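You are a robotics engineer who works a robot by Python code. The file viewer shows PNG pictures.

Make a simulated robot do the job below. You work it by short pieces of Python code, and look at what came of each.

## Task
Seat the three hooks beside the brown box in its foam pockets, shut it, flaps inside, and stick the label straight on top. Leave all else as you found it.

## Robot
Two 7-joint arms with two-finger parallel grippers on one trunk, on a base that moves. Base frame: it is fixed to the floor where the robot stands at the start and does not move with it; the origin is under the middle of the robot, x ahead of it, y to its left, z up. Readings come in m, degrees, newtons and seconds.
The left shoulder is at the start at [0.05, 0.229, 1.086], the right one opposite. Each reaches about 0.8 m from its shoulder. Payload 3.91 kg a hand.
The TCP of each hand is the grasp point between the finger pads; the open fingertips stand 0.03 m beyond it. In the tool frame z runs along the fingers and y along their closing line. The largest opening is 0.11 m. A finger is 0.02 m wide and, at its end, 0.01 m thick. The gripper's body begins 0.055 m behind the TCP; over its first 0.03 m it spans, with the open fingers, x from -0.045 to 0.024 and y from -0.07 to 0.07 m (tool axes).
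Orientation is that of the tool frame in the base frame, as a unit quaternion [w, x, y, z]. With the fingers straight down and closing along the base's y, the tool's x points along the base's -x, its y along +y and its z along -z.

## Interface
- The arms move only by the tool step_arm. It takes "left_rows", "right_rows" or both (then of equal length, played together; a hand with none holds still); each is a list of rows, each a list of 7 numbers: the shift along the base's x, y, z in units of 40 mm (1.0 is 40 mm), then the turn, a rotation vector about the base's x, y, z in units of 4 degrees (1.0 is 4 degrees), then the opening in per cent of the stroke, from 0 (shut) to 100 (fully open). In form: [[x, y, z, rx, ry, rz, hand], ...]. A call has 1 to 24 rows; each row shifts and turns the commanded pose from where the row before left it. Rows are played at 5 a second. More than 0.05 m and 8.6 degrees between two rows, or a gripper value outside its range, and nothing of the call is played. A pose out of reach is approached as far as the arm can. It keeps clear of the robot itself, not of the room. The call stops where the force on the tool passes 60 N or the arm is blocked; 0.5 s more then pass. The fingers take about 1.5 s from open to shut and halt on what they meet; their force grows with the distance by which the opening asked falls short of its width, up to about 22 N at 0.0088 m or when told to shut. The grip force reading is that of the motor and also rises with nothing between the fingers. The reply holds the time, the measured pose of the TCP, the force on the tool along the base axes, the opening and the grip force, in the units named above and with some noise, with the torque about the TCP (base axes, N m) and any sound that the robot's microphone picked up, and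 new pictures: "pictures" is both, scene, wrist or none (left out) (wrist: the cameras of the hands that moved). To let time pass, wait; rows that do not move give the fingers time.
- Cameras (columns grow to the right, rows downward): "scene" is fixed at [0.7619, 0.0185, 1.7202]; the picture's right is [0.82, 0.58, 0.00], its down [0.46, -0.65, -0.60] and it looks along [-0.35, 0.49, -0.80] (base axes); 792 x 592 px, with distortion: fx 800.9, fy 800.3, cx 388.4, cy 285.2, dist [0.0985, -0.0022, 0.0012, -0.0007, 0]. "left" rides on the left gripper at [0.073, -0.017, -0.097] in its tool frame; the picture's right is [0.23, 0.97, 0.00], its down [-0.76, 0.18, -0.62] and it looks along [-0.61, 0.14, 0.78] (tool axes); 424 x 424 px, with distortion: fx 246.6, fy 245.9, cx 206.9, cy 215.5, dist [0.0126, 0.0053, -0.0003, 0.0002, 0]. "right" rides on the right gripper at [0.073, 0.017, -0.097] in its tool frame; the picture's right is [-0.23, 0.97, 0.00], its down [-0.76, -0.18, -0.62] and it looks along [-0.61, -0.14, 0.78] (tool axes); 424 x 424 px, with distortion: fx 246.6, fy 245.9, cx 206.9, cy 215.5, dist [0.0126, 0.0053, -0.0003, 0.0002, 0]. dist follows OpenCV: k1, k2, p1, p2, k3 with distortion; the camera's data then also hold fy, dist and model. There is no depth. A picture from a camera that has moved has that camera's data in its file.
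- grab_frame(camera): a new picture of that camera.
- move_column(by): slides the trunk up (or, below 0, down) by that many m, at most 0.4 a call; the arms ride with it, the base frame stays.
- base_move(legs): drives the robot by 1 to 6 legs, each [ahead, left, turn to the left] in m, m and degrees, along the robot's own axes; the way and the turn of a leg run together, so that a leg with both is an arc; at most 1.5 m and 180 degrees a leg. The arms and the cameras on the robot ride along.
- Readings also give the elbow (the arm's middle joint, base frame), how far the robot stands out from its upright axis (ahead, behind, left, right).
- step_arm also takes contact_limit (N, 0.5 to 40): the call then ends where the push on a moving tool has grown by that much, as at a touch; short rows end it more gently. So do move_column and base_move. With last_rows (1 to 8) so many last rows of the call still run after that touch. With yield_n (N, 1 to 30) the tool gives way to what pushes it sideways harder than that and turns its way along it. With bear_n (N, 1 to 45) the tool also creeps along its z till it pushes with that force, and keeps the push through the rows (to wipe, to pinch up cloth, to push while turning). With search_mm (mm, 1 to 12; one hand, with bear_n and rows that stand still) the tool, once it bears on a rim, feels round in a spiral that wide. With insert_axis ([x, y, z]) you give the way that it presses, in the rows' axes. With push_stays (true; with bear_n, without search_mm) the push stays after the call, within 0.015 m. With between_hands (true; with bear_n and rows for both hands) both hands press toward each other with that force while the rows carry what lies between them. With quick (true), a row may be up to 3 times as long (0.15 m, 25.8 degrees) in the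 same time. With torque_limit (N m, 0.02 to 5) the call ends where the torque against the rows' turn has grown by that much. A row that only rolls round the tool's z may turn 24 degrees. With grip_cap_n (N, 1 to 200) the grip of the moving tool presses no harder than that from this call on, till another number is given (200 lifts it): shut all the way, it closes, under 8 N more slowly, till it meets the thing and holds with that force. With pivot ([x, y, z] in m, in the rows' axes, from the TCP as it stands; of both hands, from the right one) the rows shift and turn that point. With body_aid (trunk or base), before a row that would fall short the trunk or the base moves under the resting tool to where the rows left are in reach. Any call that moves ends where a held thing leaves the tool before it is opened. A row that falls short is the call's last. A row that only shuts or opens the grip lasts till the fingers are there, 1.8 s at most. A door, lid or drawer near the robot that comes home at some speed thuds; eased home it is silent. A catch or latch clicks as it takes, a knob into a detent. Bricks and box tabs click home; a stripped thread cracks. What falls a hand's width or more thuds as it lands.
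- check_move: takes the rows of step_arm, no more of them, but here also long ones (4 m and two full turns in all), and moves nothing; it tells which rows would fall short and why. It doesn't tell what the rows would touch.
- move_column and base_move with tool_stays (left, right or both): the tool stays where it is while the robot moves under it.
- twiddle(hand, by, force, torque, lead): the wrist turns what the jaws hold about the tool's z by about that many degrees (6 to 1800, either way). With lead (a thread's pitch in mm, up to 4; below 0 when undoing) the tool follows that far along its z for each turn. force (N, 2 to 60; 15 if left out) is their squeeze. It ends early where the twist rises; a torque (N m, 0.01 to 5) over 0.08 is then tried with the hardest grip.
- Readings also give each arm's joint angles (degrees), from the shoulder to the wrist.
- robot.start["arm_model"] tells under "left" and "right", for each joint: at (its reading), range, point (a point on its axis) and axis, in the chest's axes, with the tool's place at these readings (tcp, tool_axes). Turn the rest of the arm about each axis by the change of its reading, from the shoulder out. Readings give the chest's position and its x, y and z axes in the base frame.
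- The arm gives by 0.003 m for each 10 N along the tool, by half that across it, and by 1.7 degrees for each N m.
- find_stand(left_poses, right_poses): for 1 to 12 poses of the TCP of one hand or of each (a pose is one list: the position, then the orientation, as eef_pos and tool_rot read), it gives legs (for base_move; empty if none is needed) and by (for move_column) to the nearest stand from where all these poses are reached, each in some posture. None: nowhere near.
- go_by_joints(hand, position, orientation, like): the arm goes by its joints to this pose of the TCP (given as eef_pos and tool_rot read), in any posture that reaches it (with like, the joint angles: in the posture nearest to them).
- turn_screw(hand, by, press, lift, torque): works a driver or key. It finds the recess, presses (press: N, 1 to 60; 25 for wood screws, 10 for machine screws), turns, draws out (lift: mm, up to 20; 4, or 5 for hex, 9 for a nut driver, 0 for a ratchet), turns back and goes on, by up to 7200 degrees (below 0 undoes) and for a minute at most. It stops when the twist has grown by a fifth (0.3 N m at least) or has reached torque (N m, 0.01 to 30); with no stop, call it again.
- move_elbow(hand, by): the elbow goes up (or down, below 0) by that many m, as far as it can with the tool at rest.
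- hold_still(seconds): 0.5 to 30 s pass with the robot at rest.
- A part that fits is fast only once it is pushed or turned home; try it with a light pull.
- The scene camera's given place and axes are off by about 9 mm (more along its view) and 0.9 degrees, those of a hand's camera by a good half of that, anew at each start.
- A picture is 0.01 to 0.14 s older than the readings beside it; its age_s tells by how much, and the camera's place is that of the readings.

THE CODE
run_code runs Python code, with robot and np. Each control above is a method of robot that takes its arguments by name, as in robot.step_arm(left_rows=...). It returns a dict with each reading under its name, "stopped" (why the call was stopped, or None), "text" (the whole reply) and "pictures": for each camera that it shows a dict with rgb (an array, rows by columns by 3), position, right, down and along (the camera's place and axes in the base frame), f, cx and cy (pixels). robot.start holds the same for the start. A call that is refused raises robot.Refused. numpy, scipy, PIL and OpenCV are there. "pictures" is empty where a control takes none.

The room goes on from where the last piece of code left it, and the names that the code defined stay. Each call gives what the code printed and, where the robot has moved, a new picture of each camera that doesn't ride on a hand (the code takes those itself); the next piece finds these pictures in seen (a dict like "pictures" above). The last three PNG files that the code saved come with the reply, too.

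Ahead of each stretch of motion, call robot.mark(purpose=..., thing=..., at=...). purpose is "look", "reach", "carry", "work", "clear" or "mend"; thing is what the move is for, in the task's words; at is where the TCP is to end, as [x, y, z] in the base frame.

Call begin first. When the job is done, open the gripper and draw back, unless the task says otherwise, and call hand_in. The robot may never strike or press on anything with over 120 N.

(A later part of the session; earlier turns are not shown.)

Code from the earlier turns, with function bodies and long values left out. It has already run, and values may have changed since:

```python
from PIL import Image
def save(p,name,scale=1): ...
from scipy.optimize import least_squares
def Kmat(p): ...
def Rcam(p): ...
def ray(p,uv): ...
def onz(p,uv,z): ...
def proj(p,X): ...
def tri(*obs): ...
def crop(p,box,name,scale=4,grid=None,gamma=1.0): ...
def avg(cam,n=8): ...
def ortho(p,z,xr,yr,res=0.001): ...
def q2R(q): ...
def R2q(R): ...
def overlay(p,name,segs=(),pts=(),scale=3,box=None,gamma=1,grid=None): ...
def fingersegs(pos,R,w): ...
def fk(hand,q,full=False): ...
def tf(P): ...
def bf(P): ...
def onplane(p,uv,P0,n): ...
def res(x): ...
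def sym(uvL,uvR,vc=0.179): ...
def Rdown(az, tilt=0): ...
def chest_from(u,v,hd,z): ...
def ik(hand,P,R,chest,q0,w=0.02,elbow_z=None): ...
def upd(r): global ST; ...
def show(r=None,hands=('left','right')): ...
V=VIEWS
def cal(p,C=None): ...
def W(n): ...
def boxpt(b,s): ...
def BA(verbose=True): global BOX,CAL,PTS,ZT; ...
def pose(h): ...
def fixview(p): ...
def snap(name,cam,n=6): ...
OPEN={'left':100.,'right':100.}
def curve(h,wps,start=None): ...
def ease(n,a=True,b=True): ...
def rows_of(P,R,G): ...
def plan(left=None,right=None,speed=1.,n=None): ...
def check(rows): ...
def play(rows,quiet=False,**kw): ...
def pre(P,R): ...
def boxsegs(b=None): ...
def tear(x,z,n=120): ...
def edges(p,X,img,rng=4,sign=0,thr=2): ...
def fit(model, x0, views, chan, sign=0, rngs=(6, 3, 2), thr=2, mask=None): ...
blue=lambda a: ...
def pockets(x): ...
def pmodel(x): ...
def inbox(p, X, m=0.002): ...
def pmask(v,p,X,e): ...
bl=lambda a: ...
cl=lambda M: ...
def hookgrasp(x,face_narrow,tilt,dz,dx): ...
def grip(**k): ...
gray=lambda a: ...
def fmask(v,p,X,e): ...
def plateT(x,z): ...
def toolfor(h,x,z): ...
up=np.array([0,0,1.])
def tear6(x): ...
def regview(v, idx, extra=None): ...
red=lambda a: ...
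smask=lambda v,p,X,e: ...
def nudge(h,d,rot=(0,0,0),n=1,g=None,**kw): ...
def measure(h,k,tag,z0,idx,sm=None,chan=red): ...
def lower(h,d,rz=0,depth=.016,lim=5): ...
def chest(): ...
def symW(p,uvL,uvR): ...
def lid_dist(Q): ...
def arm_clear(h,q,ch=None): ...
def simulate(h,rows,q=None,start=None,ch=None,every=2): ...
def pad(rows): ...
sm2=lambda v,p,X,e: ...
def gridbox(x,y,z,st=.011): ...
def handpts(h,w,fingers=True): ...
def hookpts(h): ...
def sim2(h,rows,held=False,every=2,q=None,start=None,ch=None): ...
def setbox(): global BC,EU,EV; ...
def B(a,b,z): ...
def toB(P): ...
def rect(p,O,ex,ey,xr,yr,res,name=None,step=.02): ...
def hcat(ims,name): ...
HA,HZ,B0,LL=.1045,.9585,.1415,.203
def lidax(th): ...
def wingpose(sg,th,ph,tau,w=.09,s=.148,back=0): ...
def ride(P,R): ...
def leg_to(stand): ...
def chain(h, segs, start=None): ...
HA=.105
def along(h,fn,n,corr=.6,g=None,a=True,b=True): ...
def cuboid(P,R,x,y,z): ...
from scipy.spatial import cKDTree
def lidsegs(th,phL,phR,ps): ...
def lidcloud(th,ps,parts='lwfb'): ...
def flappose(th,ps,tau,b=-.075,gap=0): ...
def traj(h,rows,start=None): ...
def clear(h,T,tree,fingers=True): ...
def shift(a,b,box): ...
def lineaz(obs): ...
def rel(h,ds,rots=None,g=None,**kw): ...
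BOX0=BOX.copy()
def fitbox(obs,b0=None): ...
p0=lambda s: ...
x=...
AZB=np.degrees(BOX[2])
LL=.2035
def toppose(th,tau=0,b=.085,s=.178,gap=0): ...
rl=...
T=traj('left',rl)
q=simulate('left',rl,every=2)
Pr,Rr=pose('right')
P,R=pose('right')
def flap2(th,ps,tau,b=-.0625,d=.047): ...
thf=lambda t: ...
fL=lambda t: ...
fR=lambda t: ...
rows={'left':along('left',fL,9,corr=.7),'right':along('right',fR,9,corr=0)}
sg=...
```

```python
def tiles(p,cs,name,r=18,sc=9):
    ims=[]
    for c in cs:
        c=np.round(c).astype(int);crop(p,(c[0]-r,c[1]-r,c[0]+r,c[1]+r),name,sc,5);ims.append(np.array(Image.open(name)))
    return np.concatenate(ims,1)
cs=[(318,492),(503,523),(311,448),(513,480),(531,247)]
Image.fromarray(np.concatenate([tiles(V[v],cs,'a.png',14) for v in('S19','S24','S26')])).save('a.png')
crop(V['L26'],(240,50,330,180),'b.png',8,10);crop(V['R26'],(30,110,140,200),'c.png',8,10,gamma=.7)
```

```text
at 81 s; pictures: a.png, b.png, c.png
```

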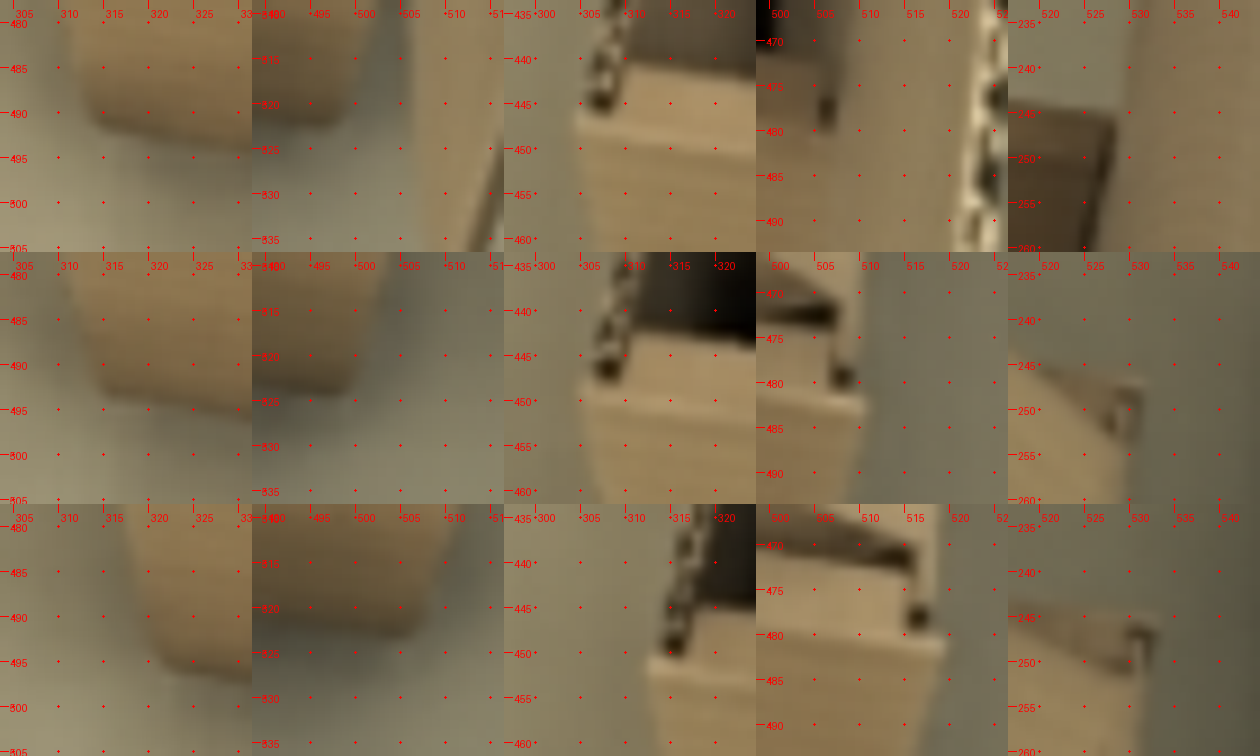

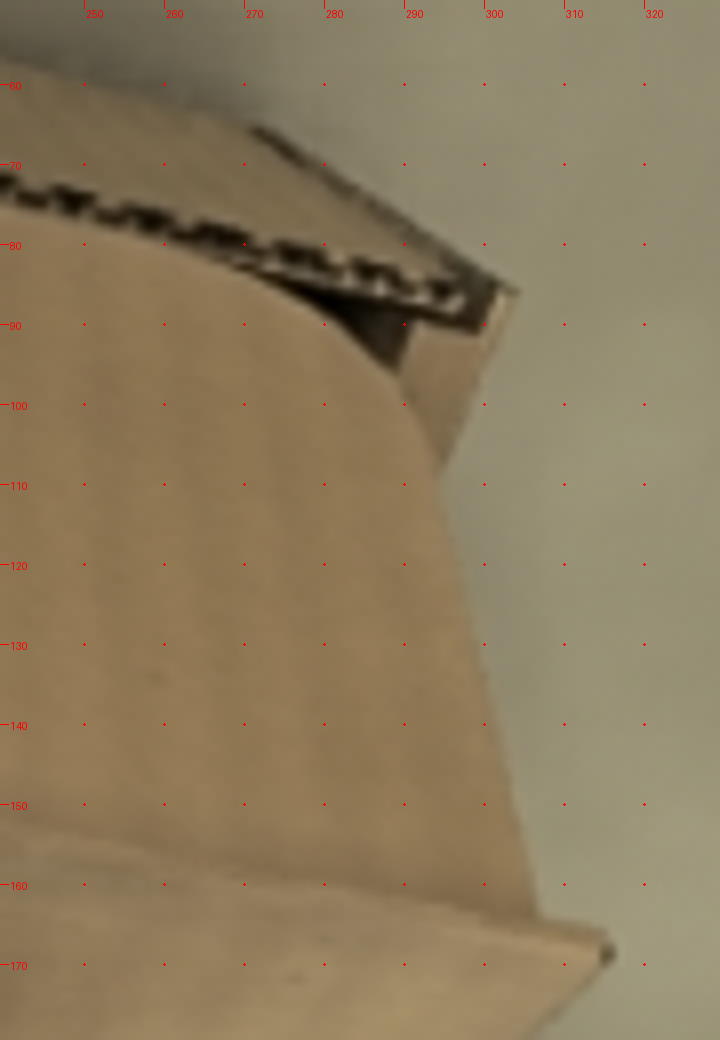

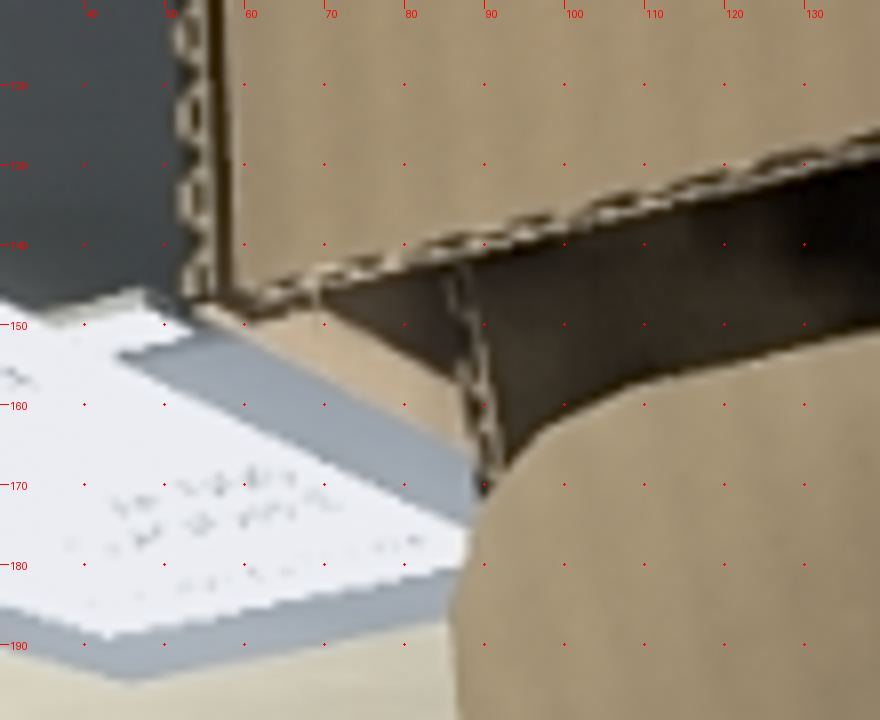

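```python
DOT0=tf(onz(W('S19'),[(307.3,444.7),(506.3,477.7),(527.7,246.7)],.957))
def trackbox(v,uvs,idx=(0,1,2)):
    Q=tf(onz(W(v),uvs,.957))[:,:2];A=DOT0[list(idx),:2]-BOX0[:2]
    f=lambda x:(A@np.array([[np.cos(x[2]),np.sin(x[2])],[-np.sin(x[2]),np.cos(x[2])]])+x[:2]-Q).ravel()*1000
    o=least_squares(f,[*BOX0[:2],0]);BOX[:3]=o.x+[0,0,BOX0[2]];setbox()
    global AZB;AZB=np.degrees(BOX[2]);print('box moved',BOX[:2]-BOX0[:2],'az',AZB,o.fun.round(1))
trackbox('S26',[(315.3,449.2),(516.5,478.1),(530.7,247)])
print('FL',toB(onz(W('L26'),(304.5,85.5),.9576)),'FR',toB(onz(W('R26'),(53,146.5),.9576)))
print('wall outer top',lineaz({'L26':[(243,71),(290,82)],'R26':[(70,144.5),(135,126.3)]}))
print('tip',lineaz({'L26':[(243,75.7),(260,80),(120,45),(20,18.5)],'R26':[(115,155.7),(135,151),(300,112),(420,85)]}))
print('crease',lineaz({'L26':[(242,153.5),(300,164),(20,109)],'S26':[(336,400),(362,270)]}))
P,R=pose('right');print('rf',toB(P+R@[-.01,0,.03]));P,R=pose('left');print('lf',toB(P+R@[.01,0,.03]))
crop(V['S26'],(310,200,420,460),'a.png',5,10)
```

```text
box moved [ 0.0066 -0.0015] az 0.27932131315371395 [ 0.4  0.1 -0.4 -0.6 -0.1  0.6]
FL [-0.106   0.1533  0.9576] FR [-0.1067 -0.1516  0.9576]
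wall outer top (array([-0.1059,  0.9577]), array([-0.0002,  0.0001, -0.0007,  0.0007]))
tip (array([-0.1046,  0.9726]), array([-0.    , -0.0001,  0.    ,  0.0001, -0.    ,  0.0001,  0.0004, -0.0005]))
crease (array([-0.0794,  1.0484]), array([-0.    ,  0.0005, -0.0004, -0.0014,  0.0014]))
rf [-0.095  -0.0602  1.0035]
lf [-0.0564  0.0873  1.0388]
at 81 s; pictures: a.png
```

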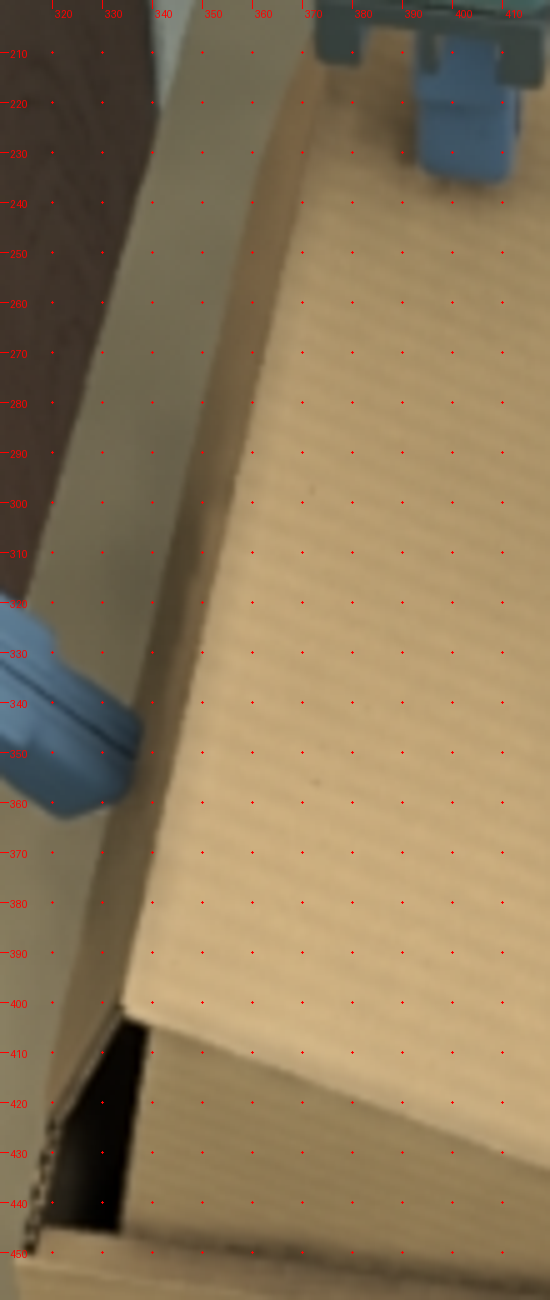

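```python
tp=lambda th,gap=0:toppose(th,b=-.035,s=.11,gap=gap)
rl=chain('left',[([toppose(64,b=.075,s=.172,gap=.009),toppose(64,b=-.025,s=.114,gap=.009),tp(64)],7)])
ef,nin=lidax(161.6)
rr=np.zeros((7,7));rr[0,:3]=-nin*.003/.04
fL=lambda t:tp(64+1.6*t);fR=lambda t:flap2(64+1.2*t,94+11*t,41+2*t,b=-.060)
print(toB(pose('right')[0]-nin*.003),toB(fR(0)[0]))
rows={'left':np.r_[rl,along('left',fL,5,corr=0)],'right':np.r_[rr,along('right',fR,5,corr=0)]}
Pr,Rr=pose('right');print(clear('left',traj('left',rows['left']),cKDTree(handpts('right',0)@Rr.T+Pr)).min())
if check(rows):
    robot.mark(purpose='work',thing='front flap of the box',at=fR(1)[0].tolist())
    r=play(rows)
    for h,f in(('left',fL),('right',fR)): print(toB(pose(h)[0]),toB(f(1)[0]))
    snap('R27','right');snap('L27','left');snap('S27','scene')
    crop(V['R27'],(0,0,424,300),'a.png',3,20);crop(V['L27'],(0,0,424,300),'b.png',3,20)
    Image.fromarray(np.concatenate([tiles(V[v],cs,'c.png',14) for v in('S26','S27')])).save('c.png')
```

```text
left max step 29.4 0.7
[-0.1251 -0.0597  1.0205] [-0.1241 -0.06    1.0208]
0.051
12 rows: every row is in reach
stopped: None t 83.5
{"left joints allow a turn about the tool's z of": [230.0, -110.0], "right joints allow a turn about the tool's z of": [120.0, -170.0]}
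left uvz [0.6832 0.1505 1.036 ] z [ 0.     0.002 -1.   ] y [0.    1.    0.002] w 0.0 gf 0.0 F [ 1.5 -0.4  1.4] 
    q [82.2, 24.6, -80.7, 81.4, 82.1, -94.9, 57.6] elbow [0.51  0.393 1.203]
right uvz [0.5486 0.1243 1.0121] z [ 0.68  -0.009 -0.733] y [0.015 1.    0.002] w 0.0 gf 0.0 F [-4.9 -0.9  0.6] 
    q [93.3, -2.7, -109.0, 111.7, 47.3, -91.0, 120.1] elbow [ 0.512 -0.142  1.248]
[ 0.016 -0.033  1.036] [ 0.0154 -0.035   1.0353]
[-0.1187 -0.0584  1.0121] [-0.117  -0.06    1.0129]
at 84 s; pictures: scene, a.png, b.png, c.png
```

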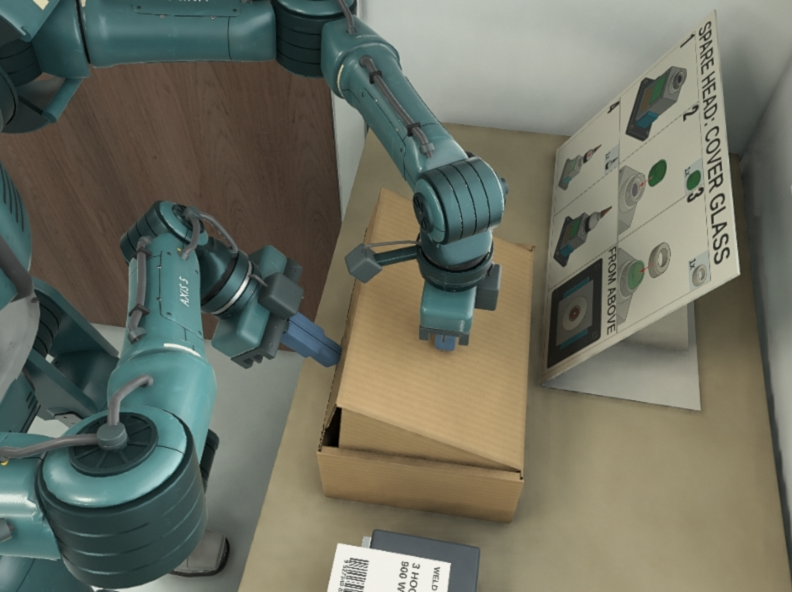

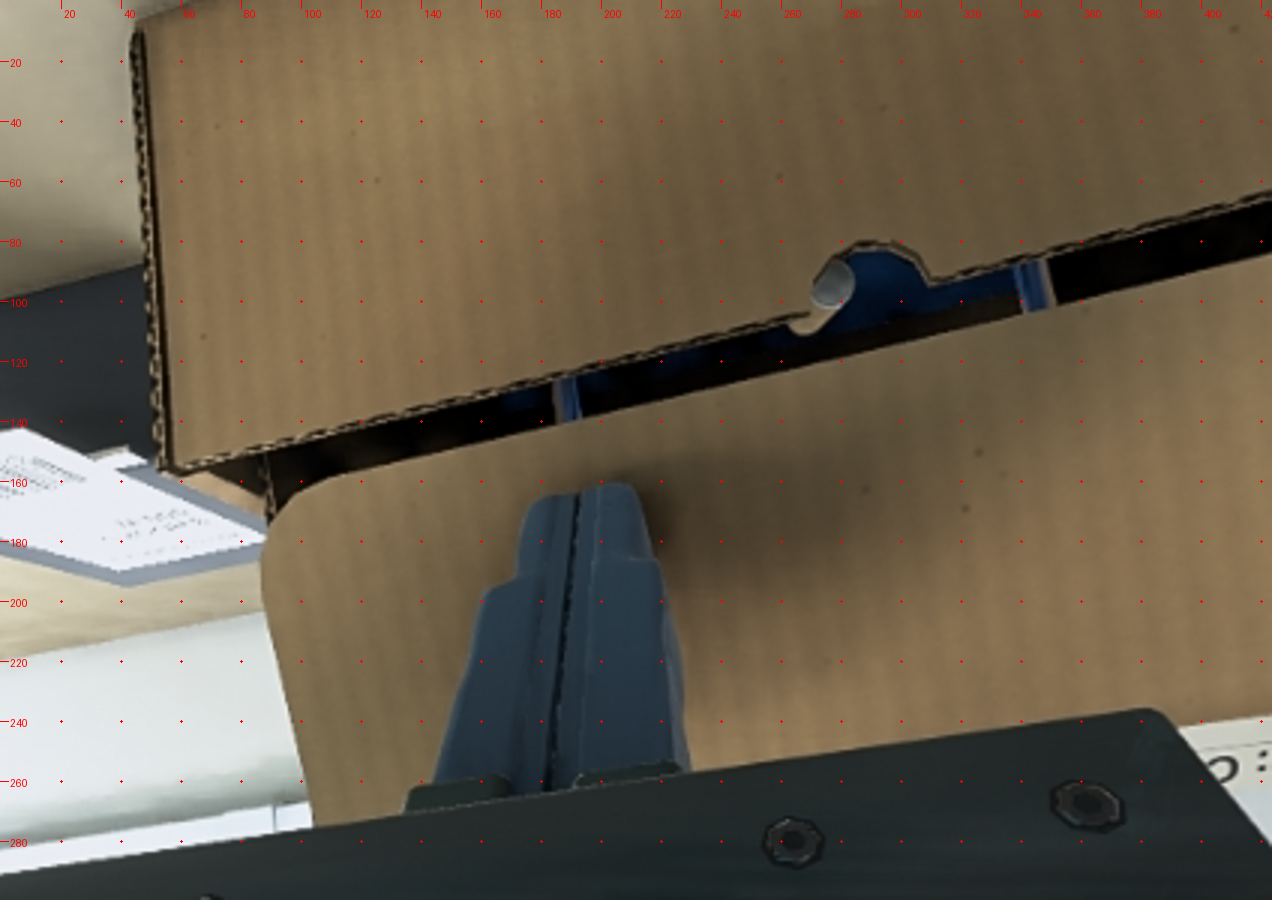

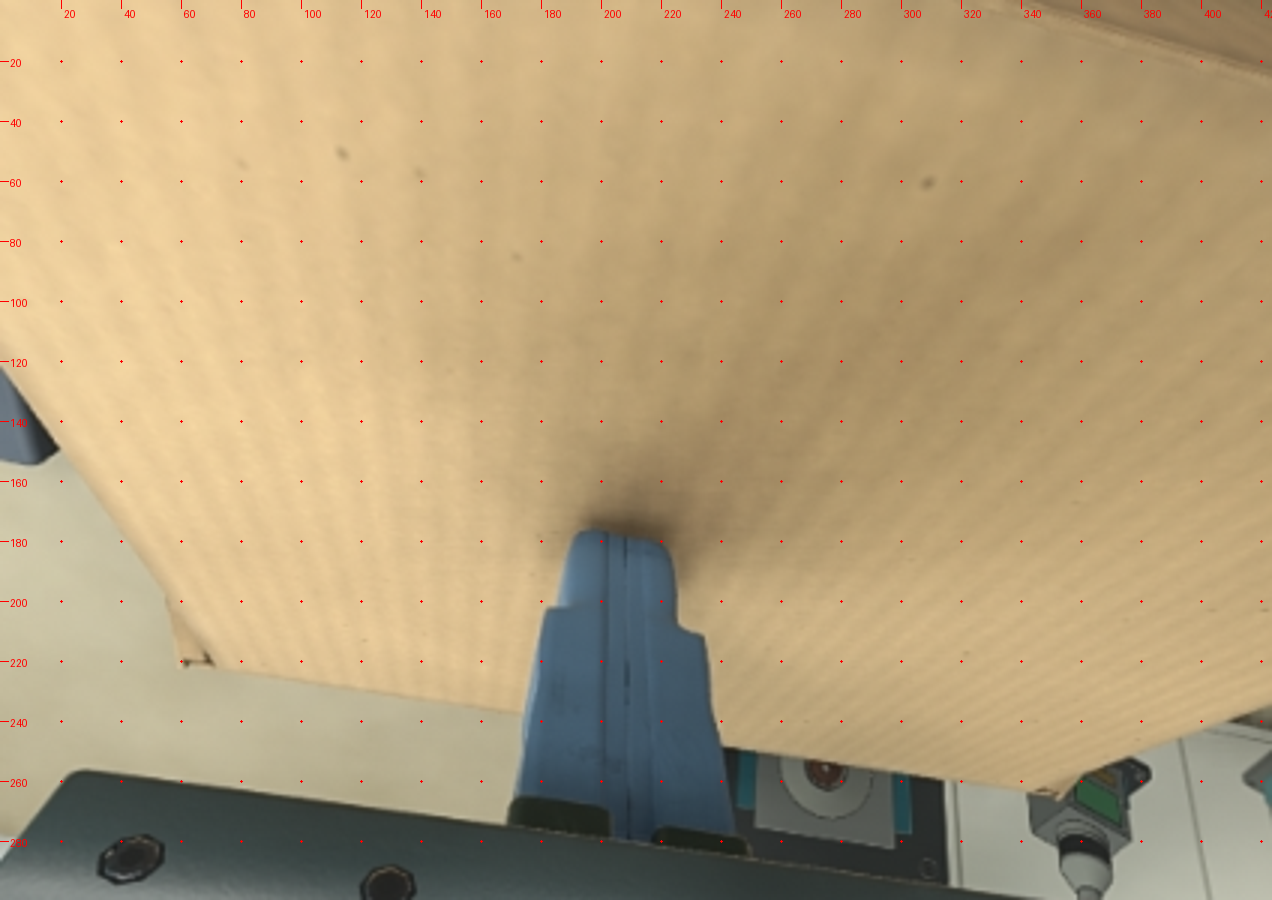

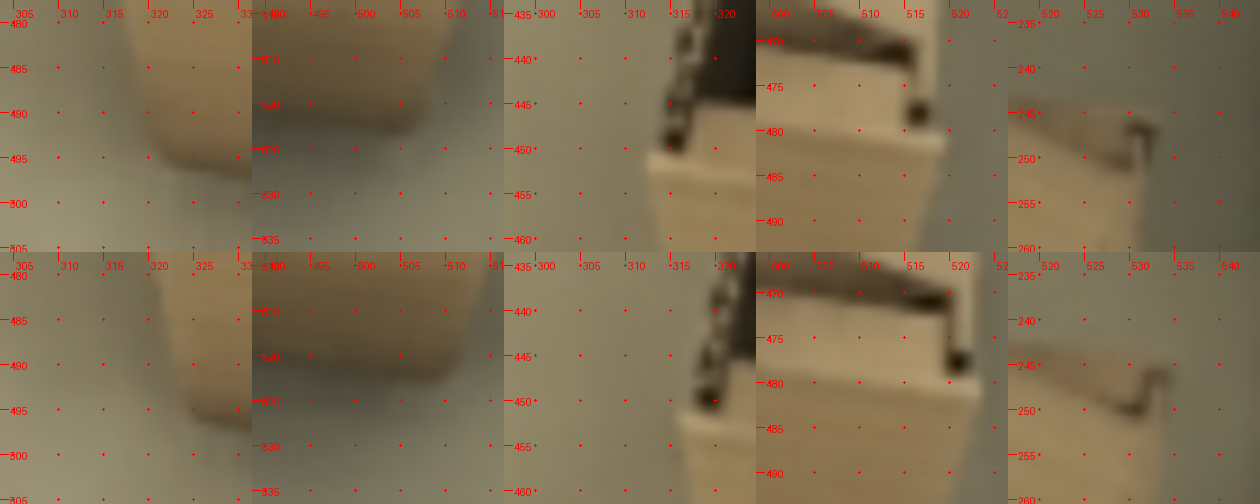

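```python
trackbox('S27',[(319.1,449.8),(520.9,477.7),(532.2,246.2)])
P,R=pose('right');rf=toB(P+R@[-.01,0,.03]);print('rf',rf);P,R=pose('left');print('lf',toB(P+R@[.01,0,.03]))
print('wall outer',toB(onz(W('R27'),[(100,144.3),(240,107.5),(400,68.5)],.9577)))
print('crease',lineaz({'L27':[(335,2),(420,25)],'S27':[(337.5,403),(381,195)]}))
for a in(-.105,-.102,-.099,-.096): print(a,toB(onplane(W('R27'),[(140,151),(300,112.5),(420,85)],B(a,0,0),EU))[:,2])
crop(V['S27'],(305,380,365,460),'a.png',12,5);crop(V['S27'],(340,180,400,260),'b.png',12,5)
```

```text
box moved [ 0.0096 -0.0008] az 0.7152081686970025 [ 0.5 -0.  -0.5 -0.4  0.   0.4]
rf [-0.0943 -0.0588  0.9969]
lf [ 0.0028 -0.0335  1.006 ]
wall outer [[-0.1072 -0.1155  0.9577]
 [-0.1095 -0.0273  0.9577]
 [-0.1076  0.0534  0.9577]]
crease (array([-0.0792,  1.0538]), array([-0.0001,  0.0001, -0.0001,  0.0001]))
-0.105 [0.967  0.9666 0.9676]
-0.102 [0.9655 0.9651 0.966 ]
-0.099 [0.9639 0.9635 0.9645]
-0.096 [0.9624 0.962  0.963 ]
at 84 s; pictures: a.png, b.png
```

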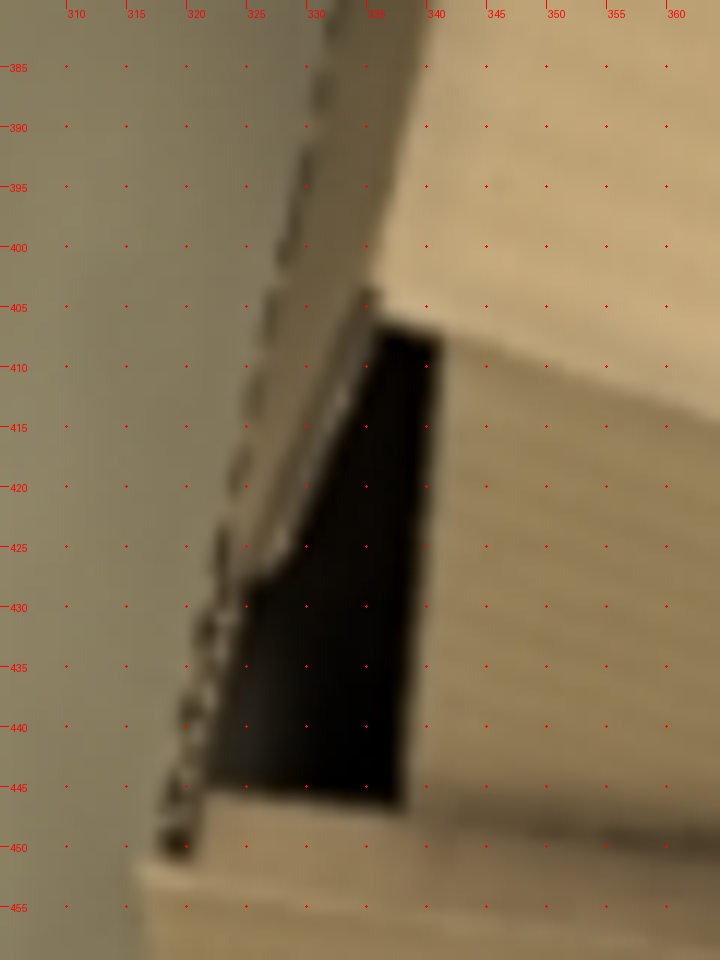

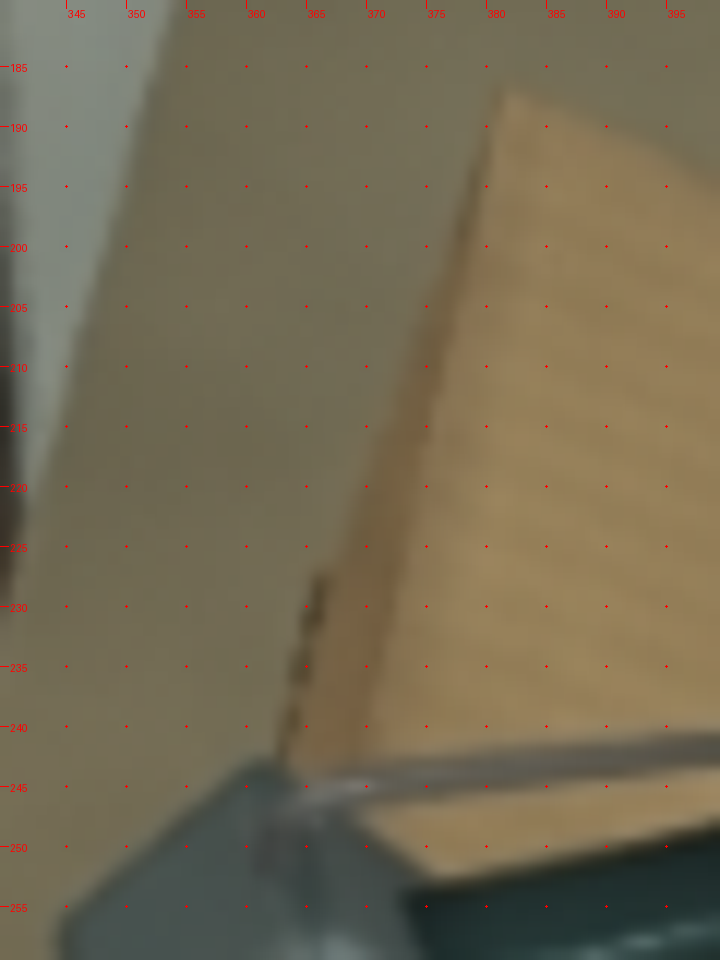

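```python
sm=lambda t,a,b:np.clip((t-a)/(b-a),0,1)
thf=lambda t:65.6+1.5*sm(t,0,.5)+3.6*sm(t,.5,1)
fL=lambda t:tp(thf(t)+.5*sm(t,0,.3));fR=lambda t:flap2(thf(t),100.5+7*sm(t,0,.55),43,b=-.059)
rows={'left':along('left',fL,7,corr=0),'right':along('right',fR,7,corr=0)}
robot.mark(purpose='work',thing='front flap of the box',at=fR(1)[0].tolist())
r=play(rows)
snap('R28','right');snap('L28','left');snap('S28','scene')
crop(V['R28'],(0,0,424,300),'a.png',3,20);crop(V['S28'],(305,340,385,460),'b.png',8,5)
Image.fromarray(np.concatenate([tiles(V[v],np.array(cs)+[4,0],'c.png',14) for v in('S27','S28')])).save('c.png')
```

```text
stopped: None t 85.2
{"left joints allow a turn about the tool's z of": [230.0, -110.0], "right joints allow a turn about the tool's z of": [110.0, -150.0]}
left uvz [0.6791 0.1492 1.0271] z [-0.001  0.004 -1.   ] y [0.    1.    0.004] w 0.0 gf 0.1 F [0.5 0.5 3.6] 
    q [81.2, 24.8, -81.0, 82.3, 81.4, -94.2, 58.3] elbow [0.505 0.393 1.199]
right uvz [0.5531 0.1239 0.994 ] z [ 0.679 -0.006 -0.734] y [0.014 1.    0.004] w 0.0 gf 0.0 F [-4.7 -0.6  0.1] 
    q [91.2, -2.9, -111.2, 110.1, 44.7, -89.6, 120.5] elbow [ 0.51  -0.143  1.237]
at 85 s; pictures: scene, a.png, b.png, c.png
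```

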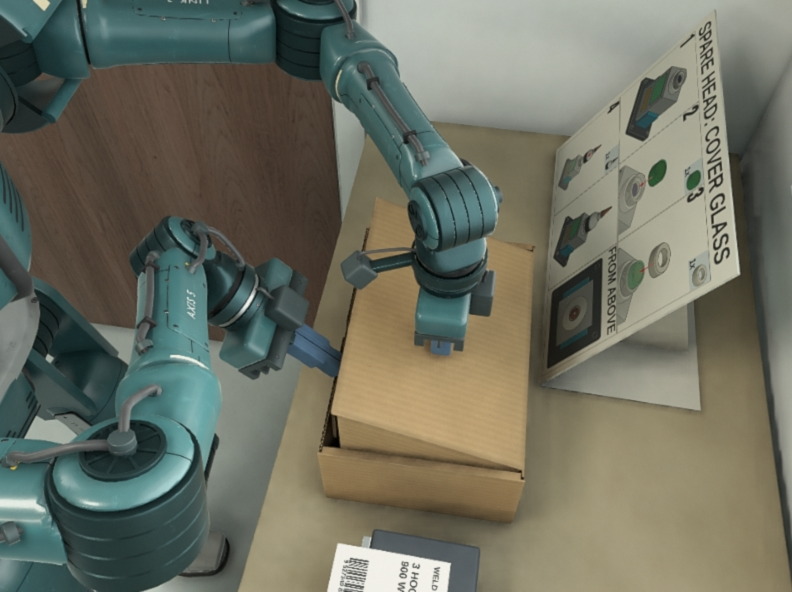

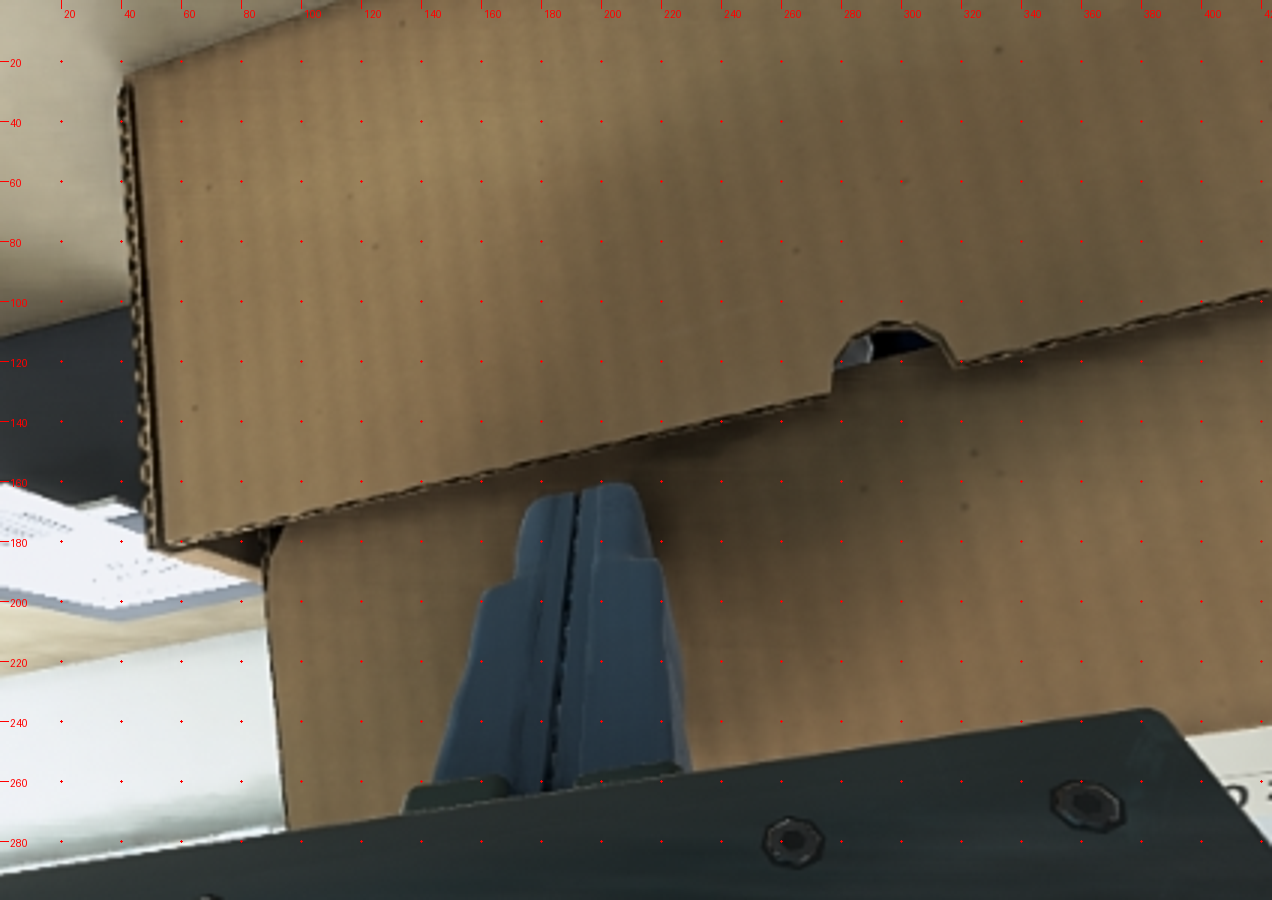

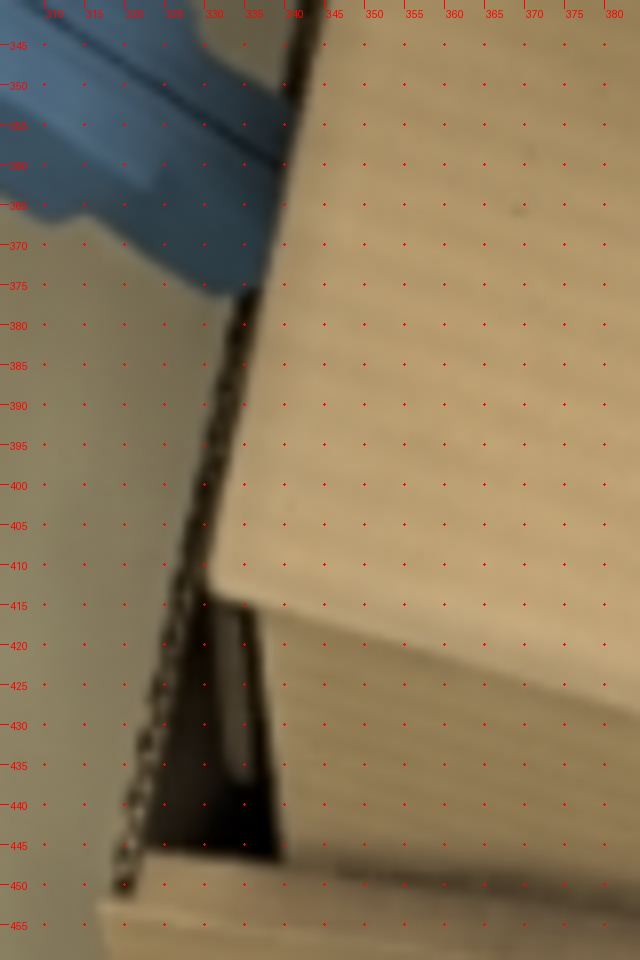

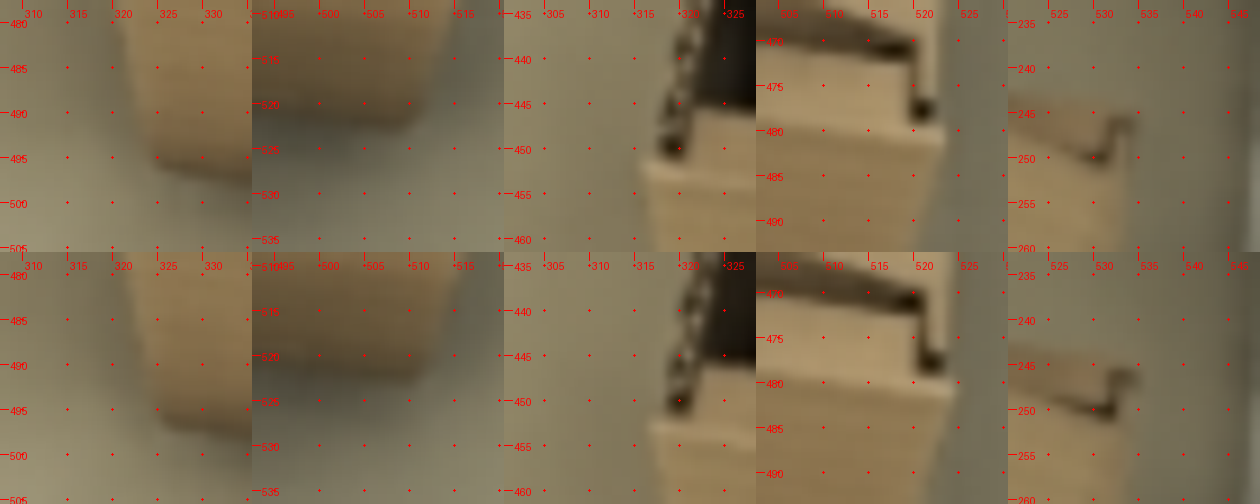

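```python
trackbox('S28',[(319.8,450),(521.8,477.7),(532.5,246.2)])
P,R=pose('left');lf=toB(P+R@[.01,0,.03]);s0=np.hypot(lf[0]-HA,lf[2]-HZ);th0=np.degrees(np.arctan2(HA-lf[0],lf[2]-HZ))+.8;print(lf,s0,th0)
fL=lambda t:toppose(th0+(90-th0)*t,b=lf[1],s=s0)
rl=np.r_[np.zeros((2,7)),along('left',fL,8,corr=0)]
rr=np.zeros((3,7));rr[:,:3]=np.array([-EU*.008,-EU*.012+up*.002,-EU*.008+up*.004])/.04
rows=pad({'left':rl,'right':rr})
if check(rows):
    robot.mark(purpose='work',thing='lid of the box',at=fL(1)[0].tolist())
    r=play(rows);print(toB(pose('left')[0]),toB(fL(1)[0]))
    snap('R29','right');snap('L29','left');snap('S29','scene')
    crop(V['R29'],(0,0,424,300),'a.png',3,20);crop(V['S29'],(300,200,560,530),'b.png',3.5,20);crop(V['L29'],(0,0,424,300),'c.png',2,20)
```

```text
box moved [ 0.0102 -0.0009] az 0.7931810047401994 [ 0.6 -0.1 -0.6 -0.4  0.   0.5]
[-0.002  -0.0346  0.9971] 0.1137076088004286 70.97200372057594
10 rows: every row is in reach
stopped: None t 87.6
{"left joints allow a turn about the tool's z of": [230.0, -110.0], "right joints allow a turn about the tool's z of": [110.0, -150.0]}
left uvz [0.6724 0.1503 0.9903] z [-0.003  0.003 -1.   ] y [0.    1.    0.003] w 0.0 gf 0.2 F [0.4 1.3 3.4] 
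    q [77.5, 25.3, -82.4, 83.4, 78.6, -91.0, 59.0] elbow [0.504 0.396 1.181]
right uvz [0.5267 0.1235 0.9993] z [ 0.685 -0.012 -0.729] y [ 0.017  1.    -0.   ] w 0.0 gf 0.1 F [ 0.7  0.  -0.1] 
    q [91.4, -4.6, -110.7, 113.9, 45.6, -93.8, 124.3] elbow [ 0.512 -0.131  1.238]
[ 0.0013 -0.0336  0.9903] [ 0.0013 -0.0346  0.99  ]
at 88 s; pictures: scene, a.png, b.png, c.png
```

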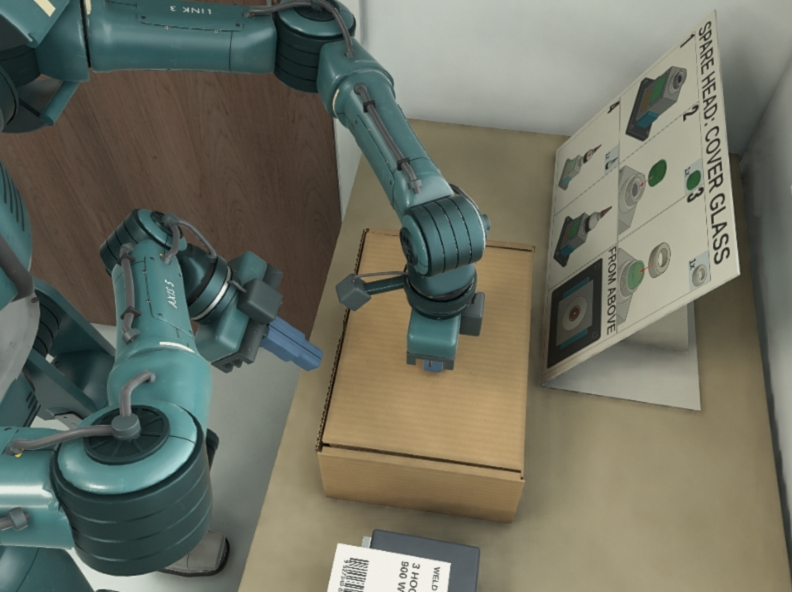

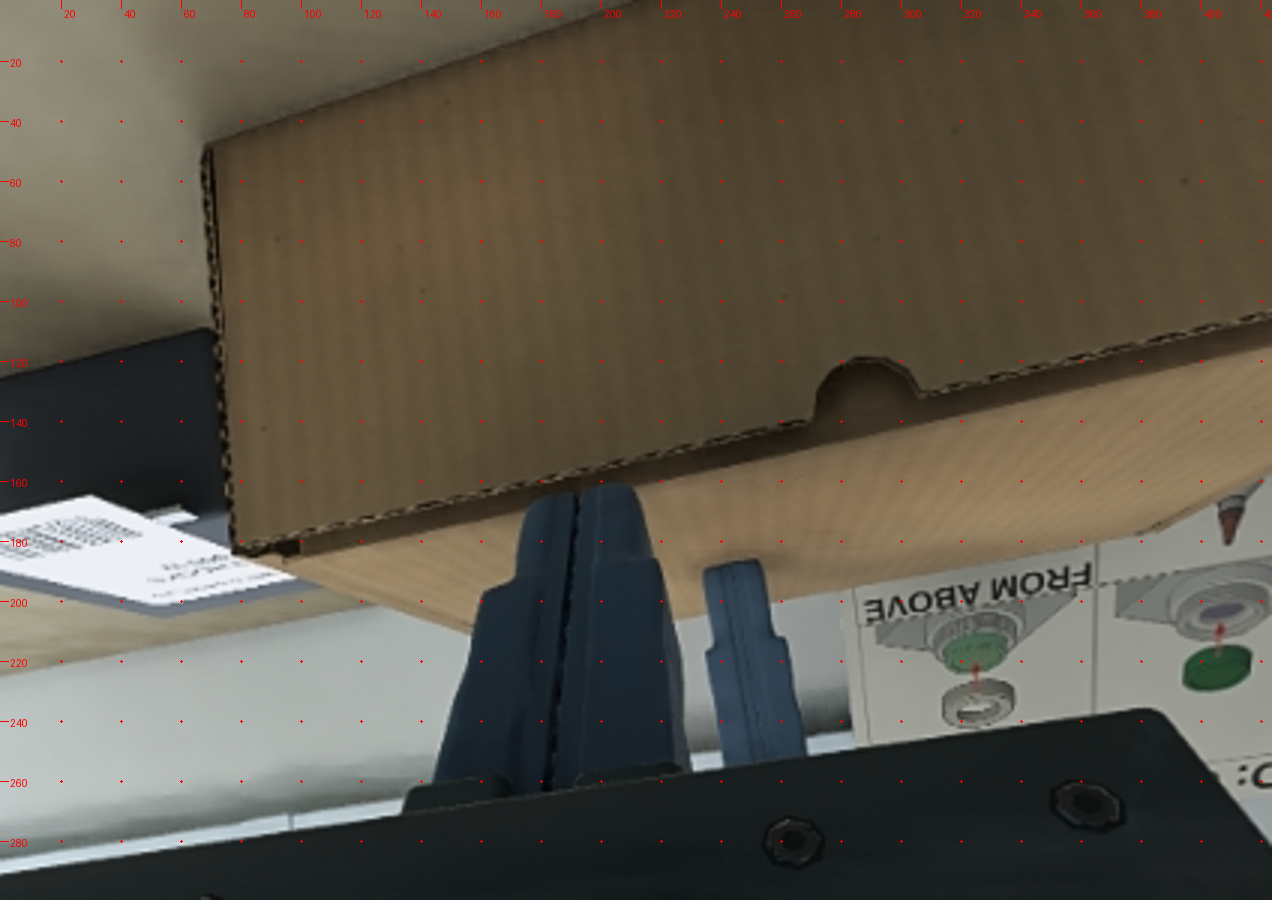

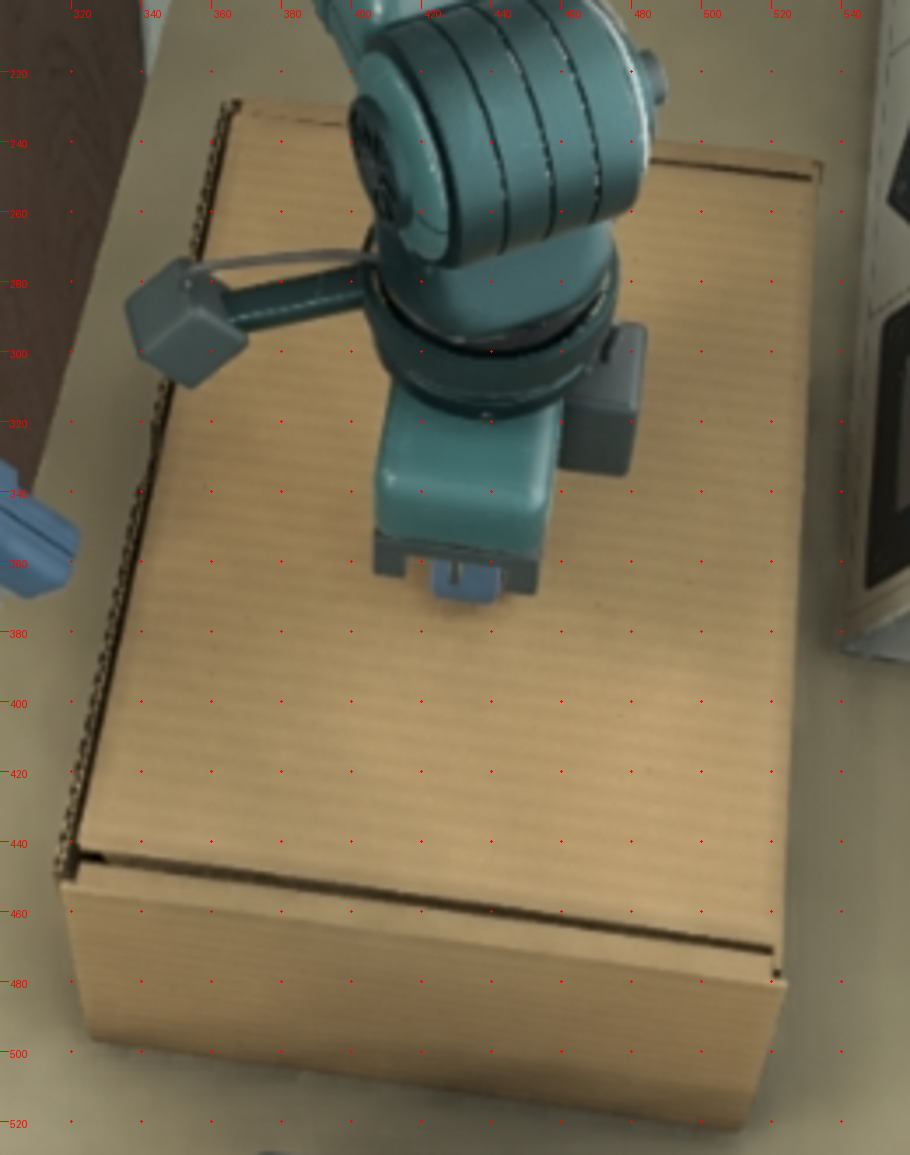

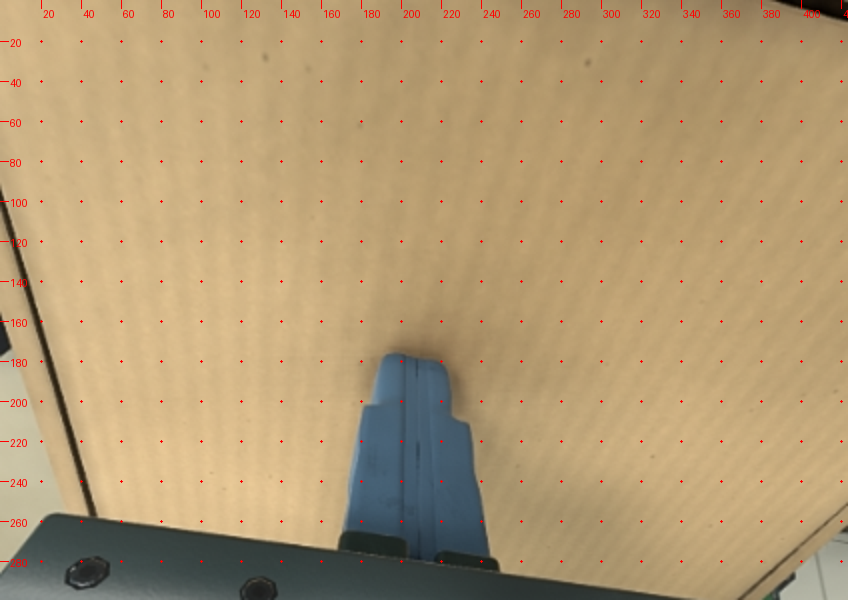

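```python
r=play({'left':np.array([[0,0,-.001/.04,0,0,0,0]]*6+[[0]*7],float)},contact_limit=10);print(r['text'][:200],[k for k in r if 'sound' in k])
snap('R30','right');snap('S30','scene')
crop(V['R29'],(60,90,424,200),'a.png',3.5,20);A=np.array(Image.open('a.png'));crop(V['R30'],(60,90,424,200),'a.png',3.5,20);Image.fromarray(np.r_[A,np.array(Image.open('a.png'))]).save('a.png')
```

```text
stopped: None t 89.2
{"left joints allow a turn about the tool's z of": [230.0, -110.0]}
left uvz [0.6718 0.15   0.9858] z [-0.    -0.002 -1.   ] y [ 0.002  1.    -0.002] w 0.0 gf 0.1 F [-1.7 -0.2  8.6] 
    q [76.9, 25.4, -82.5, 83.4, 78.2, -90.4, 58.8] elbow [0.501 0.4   1.178]
time: 89.2
left_eef_pos: [0.5441, 0.4213, 0.9856]
left_tool_rot: [0.0, -0.217, 0.976, -0.001]
left_contact_force: [-1.5, -0.9, 8.6]
left_wrist_torque: [-0.02, -0.05, 0.03]
left_gripper_width: 0.0
left []
at 89 s; pictures: scene, a.png
```

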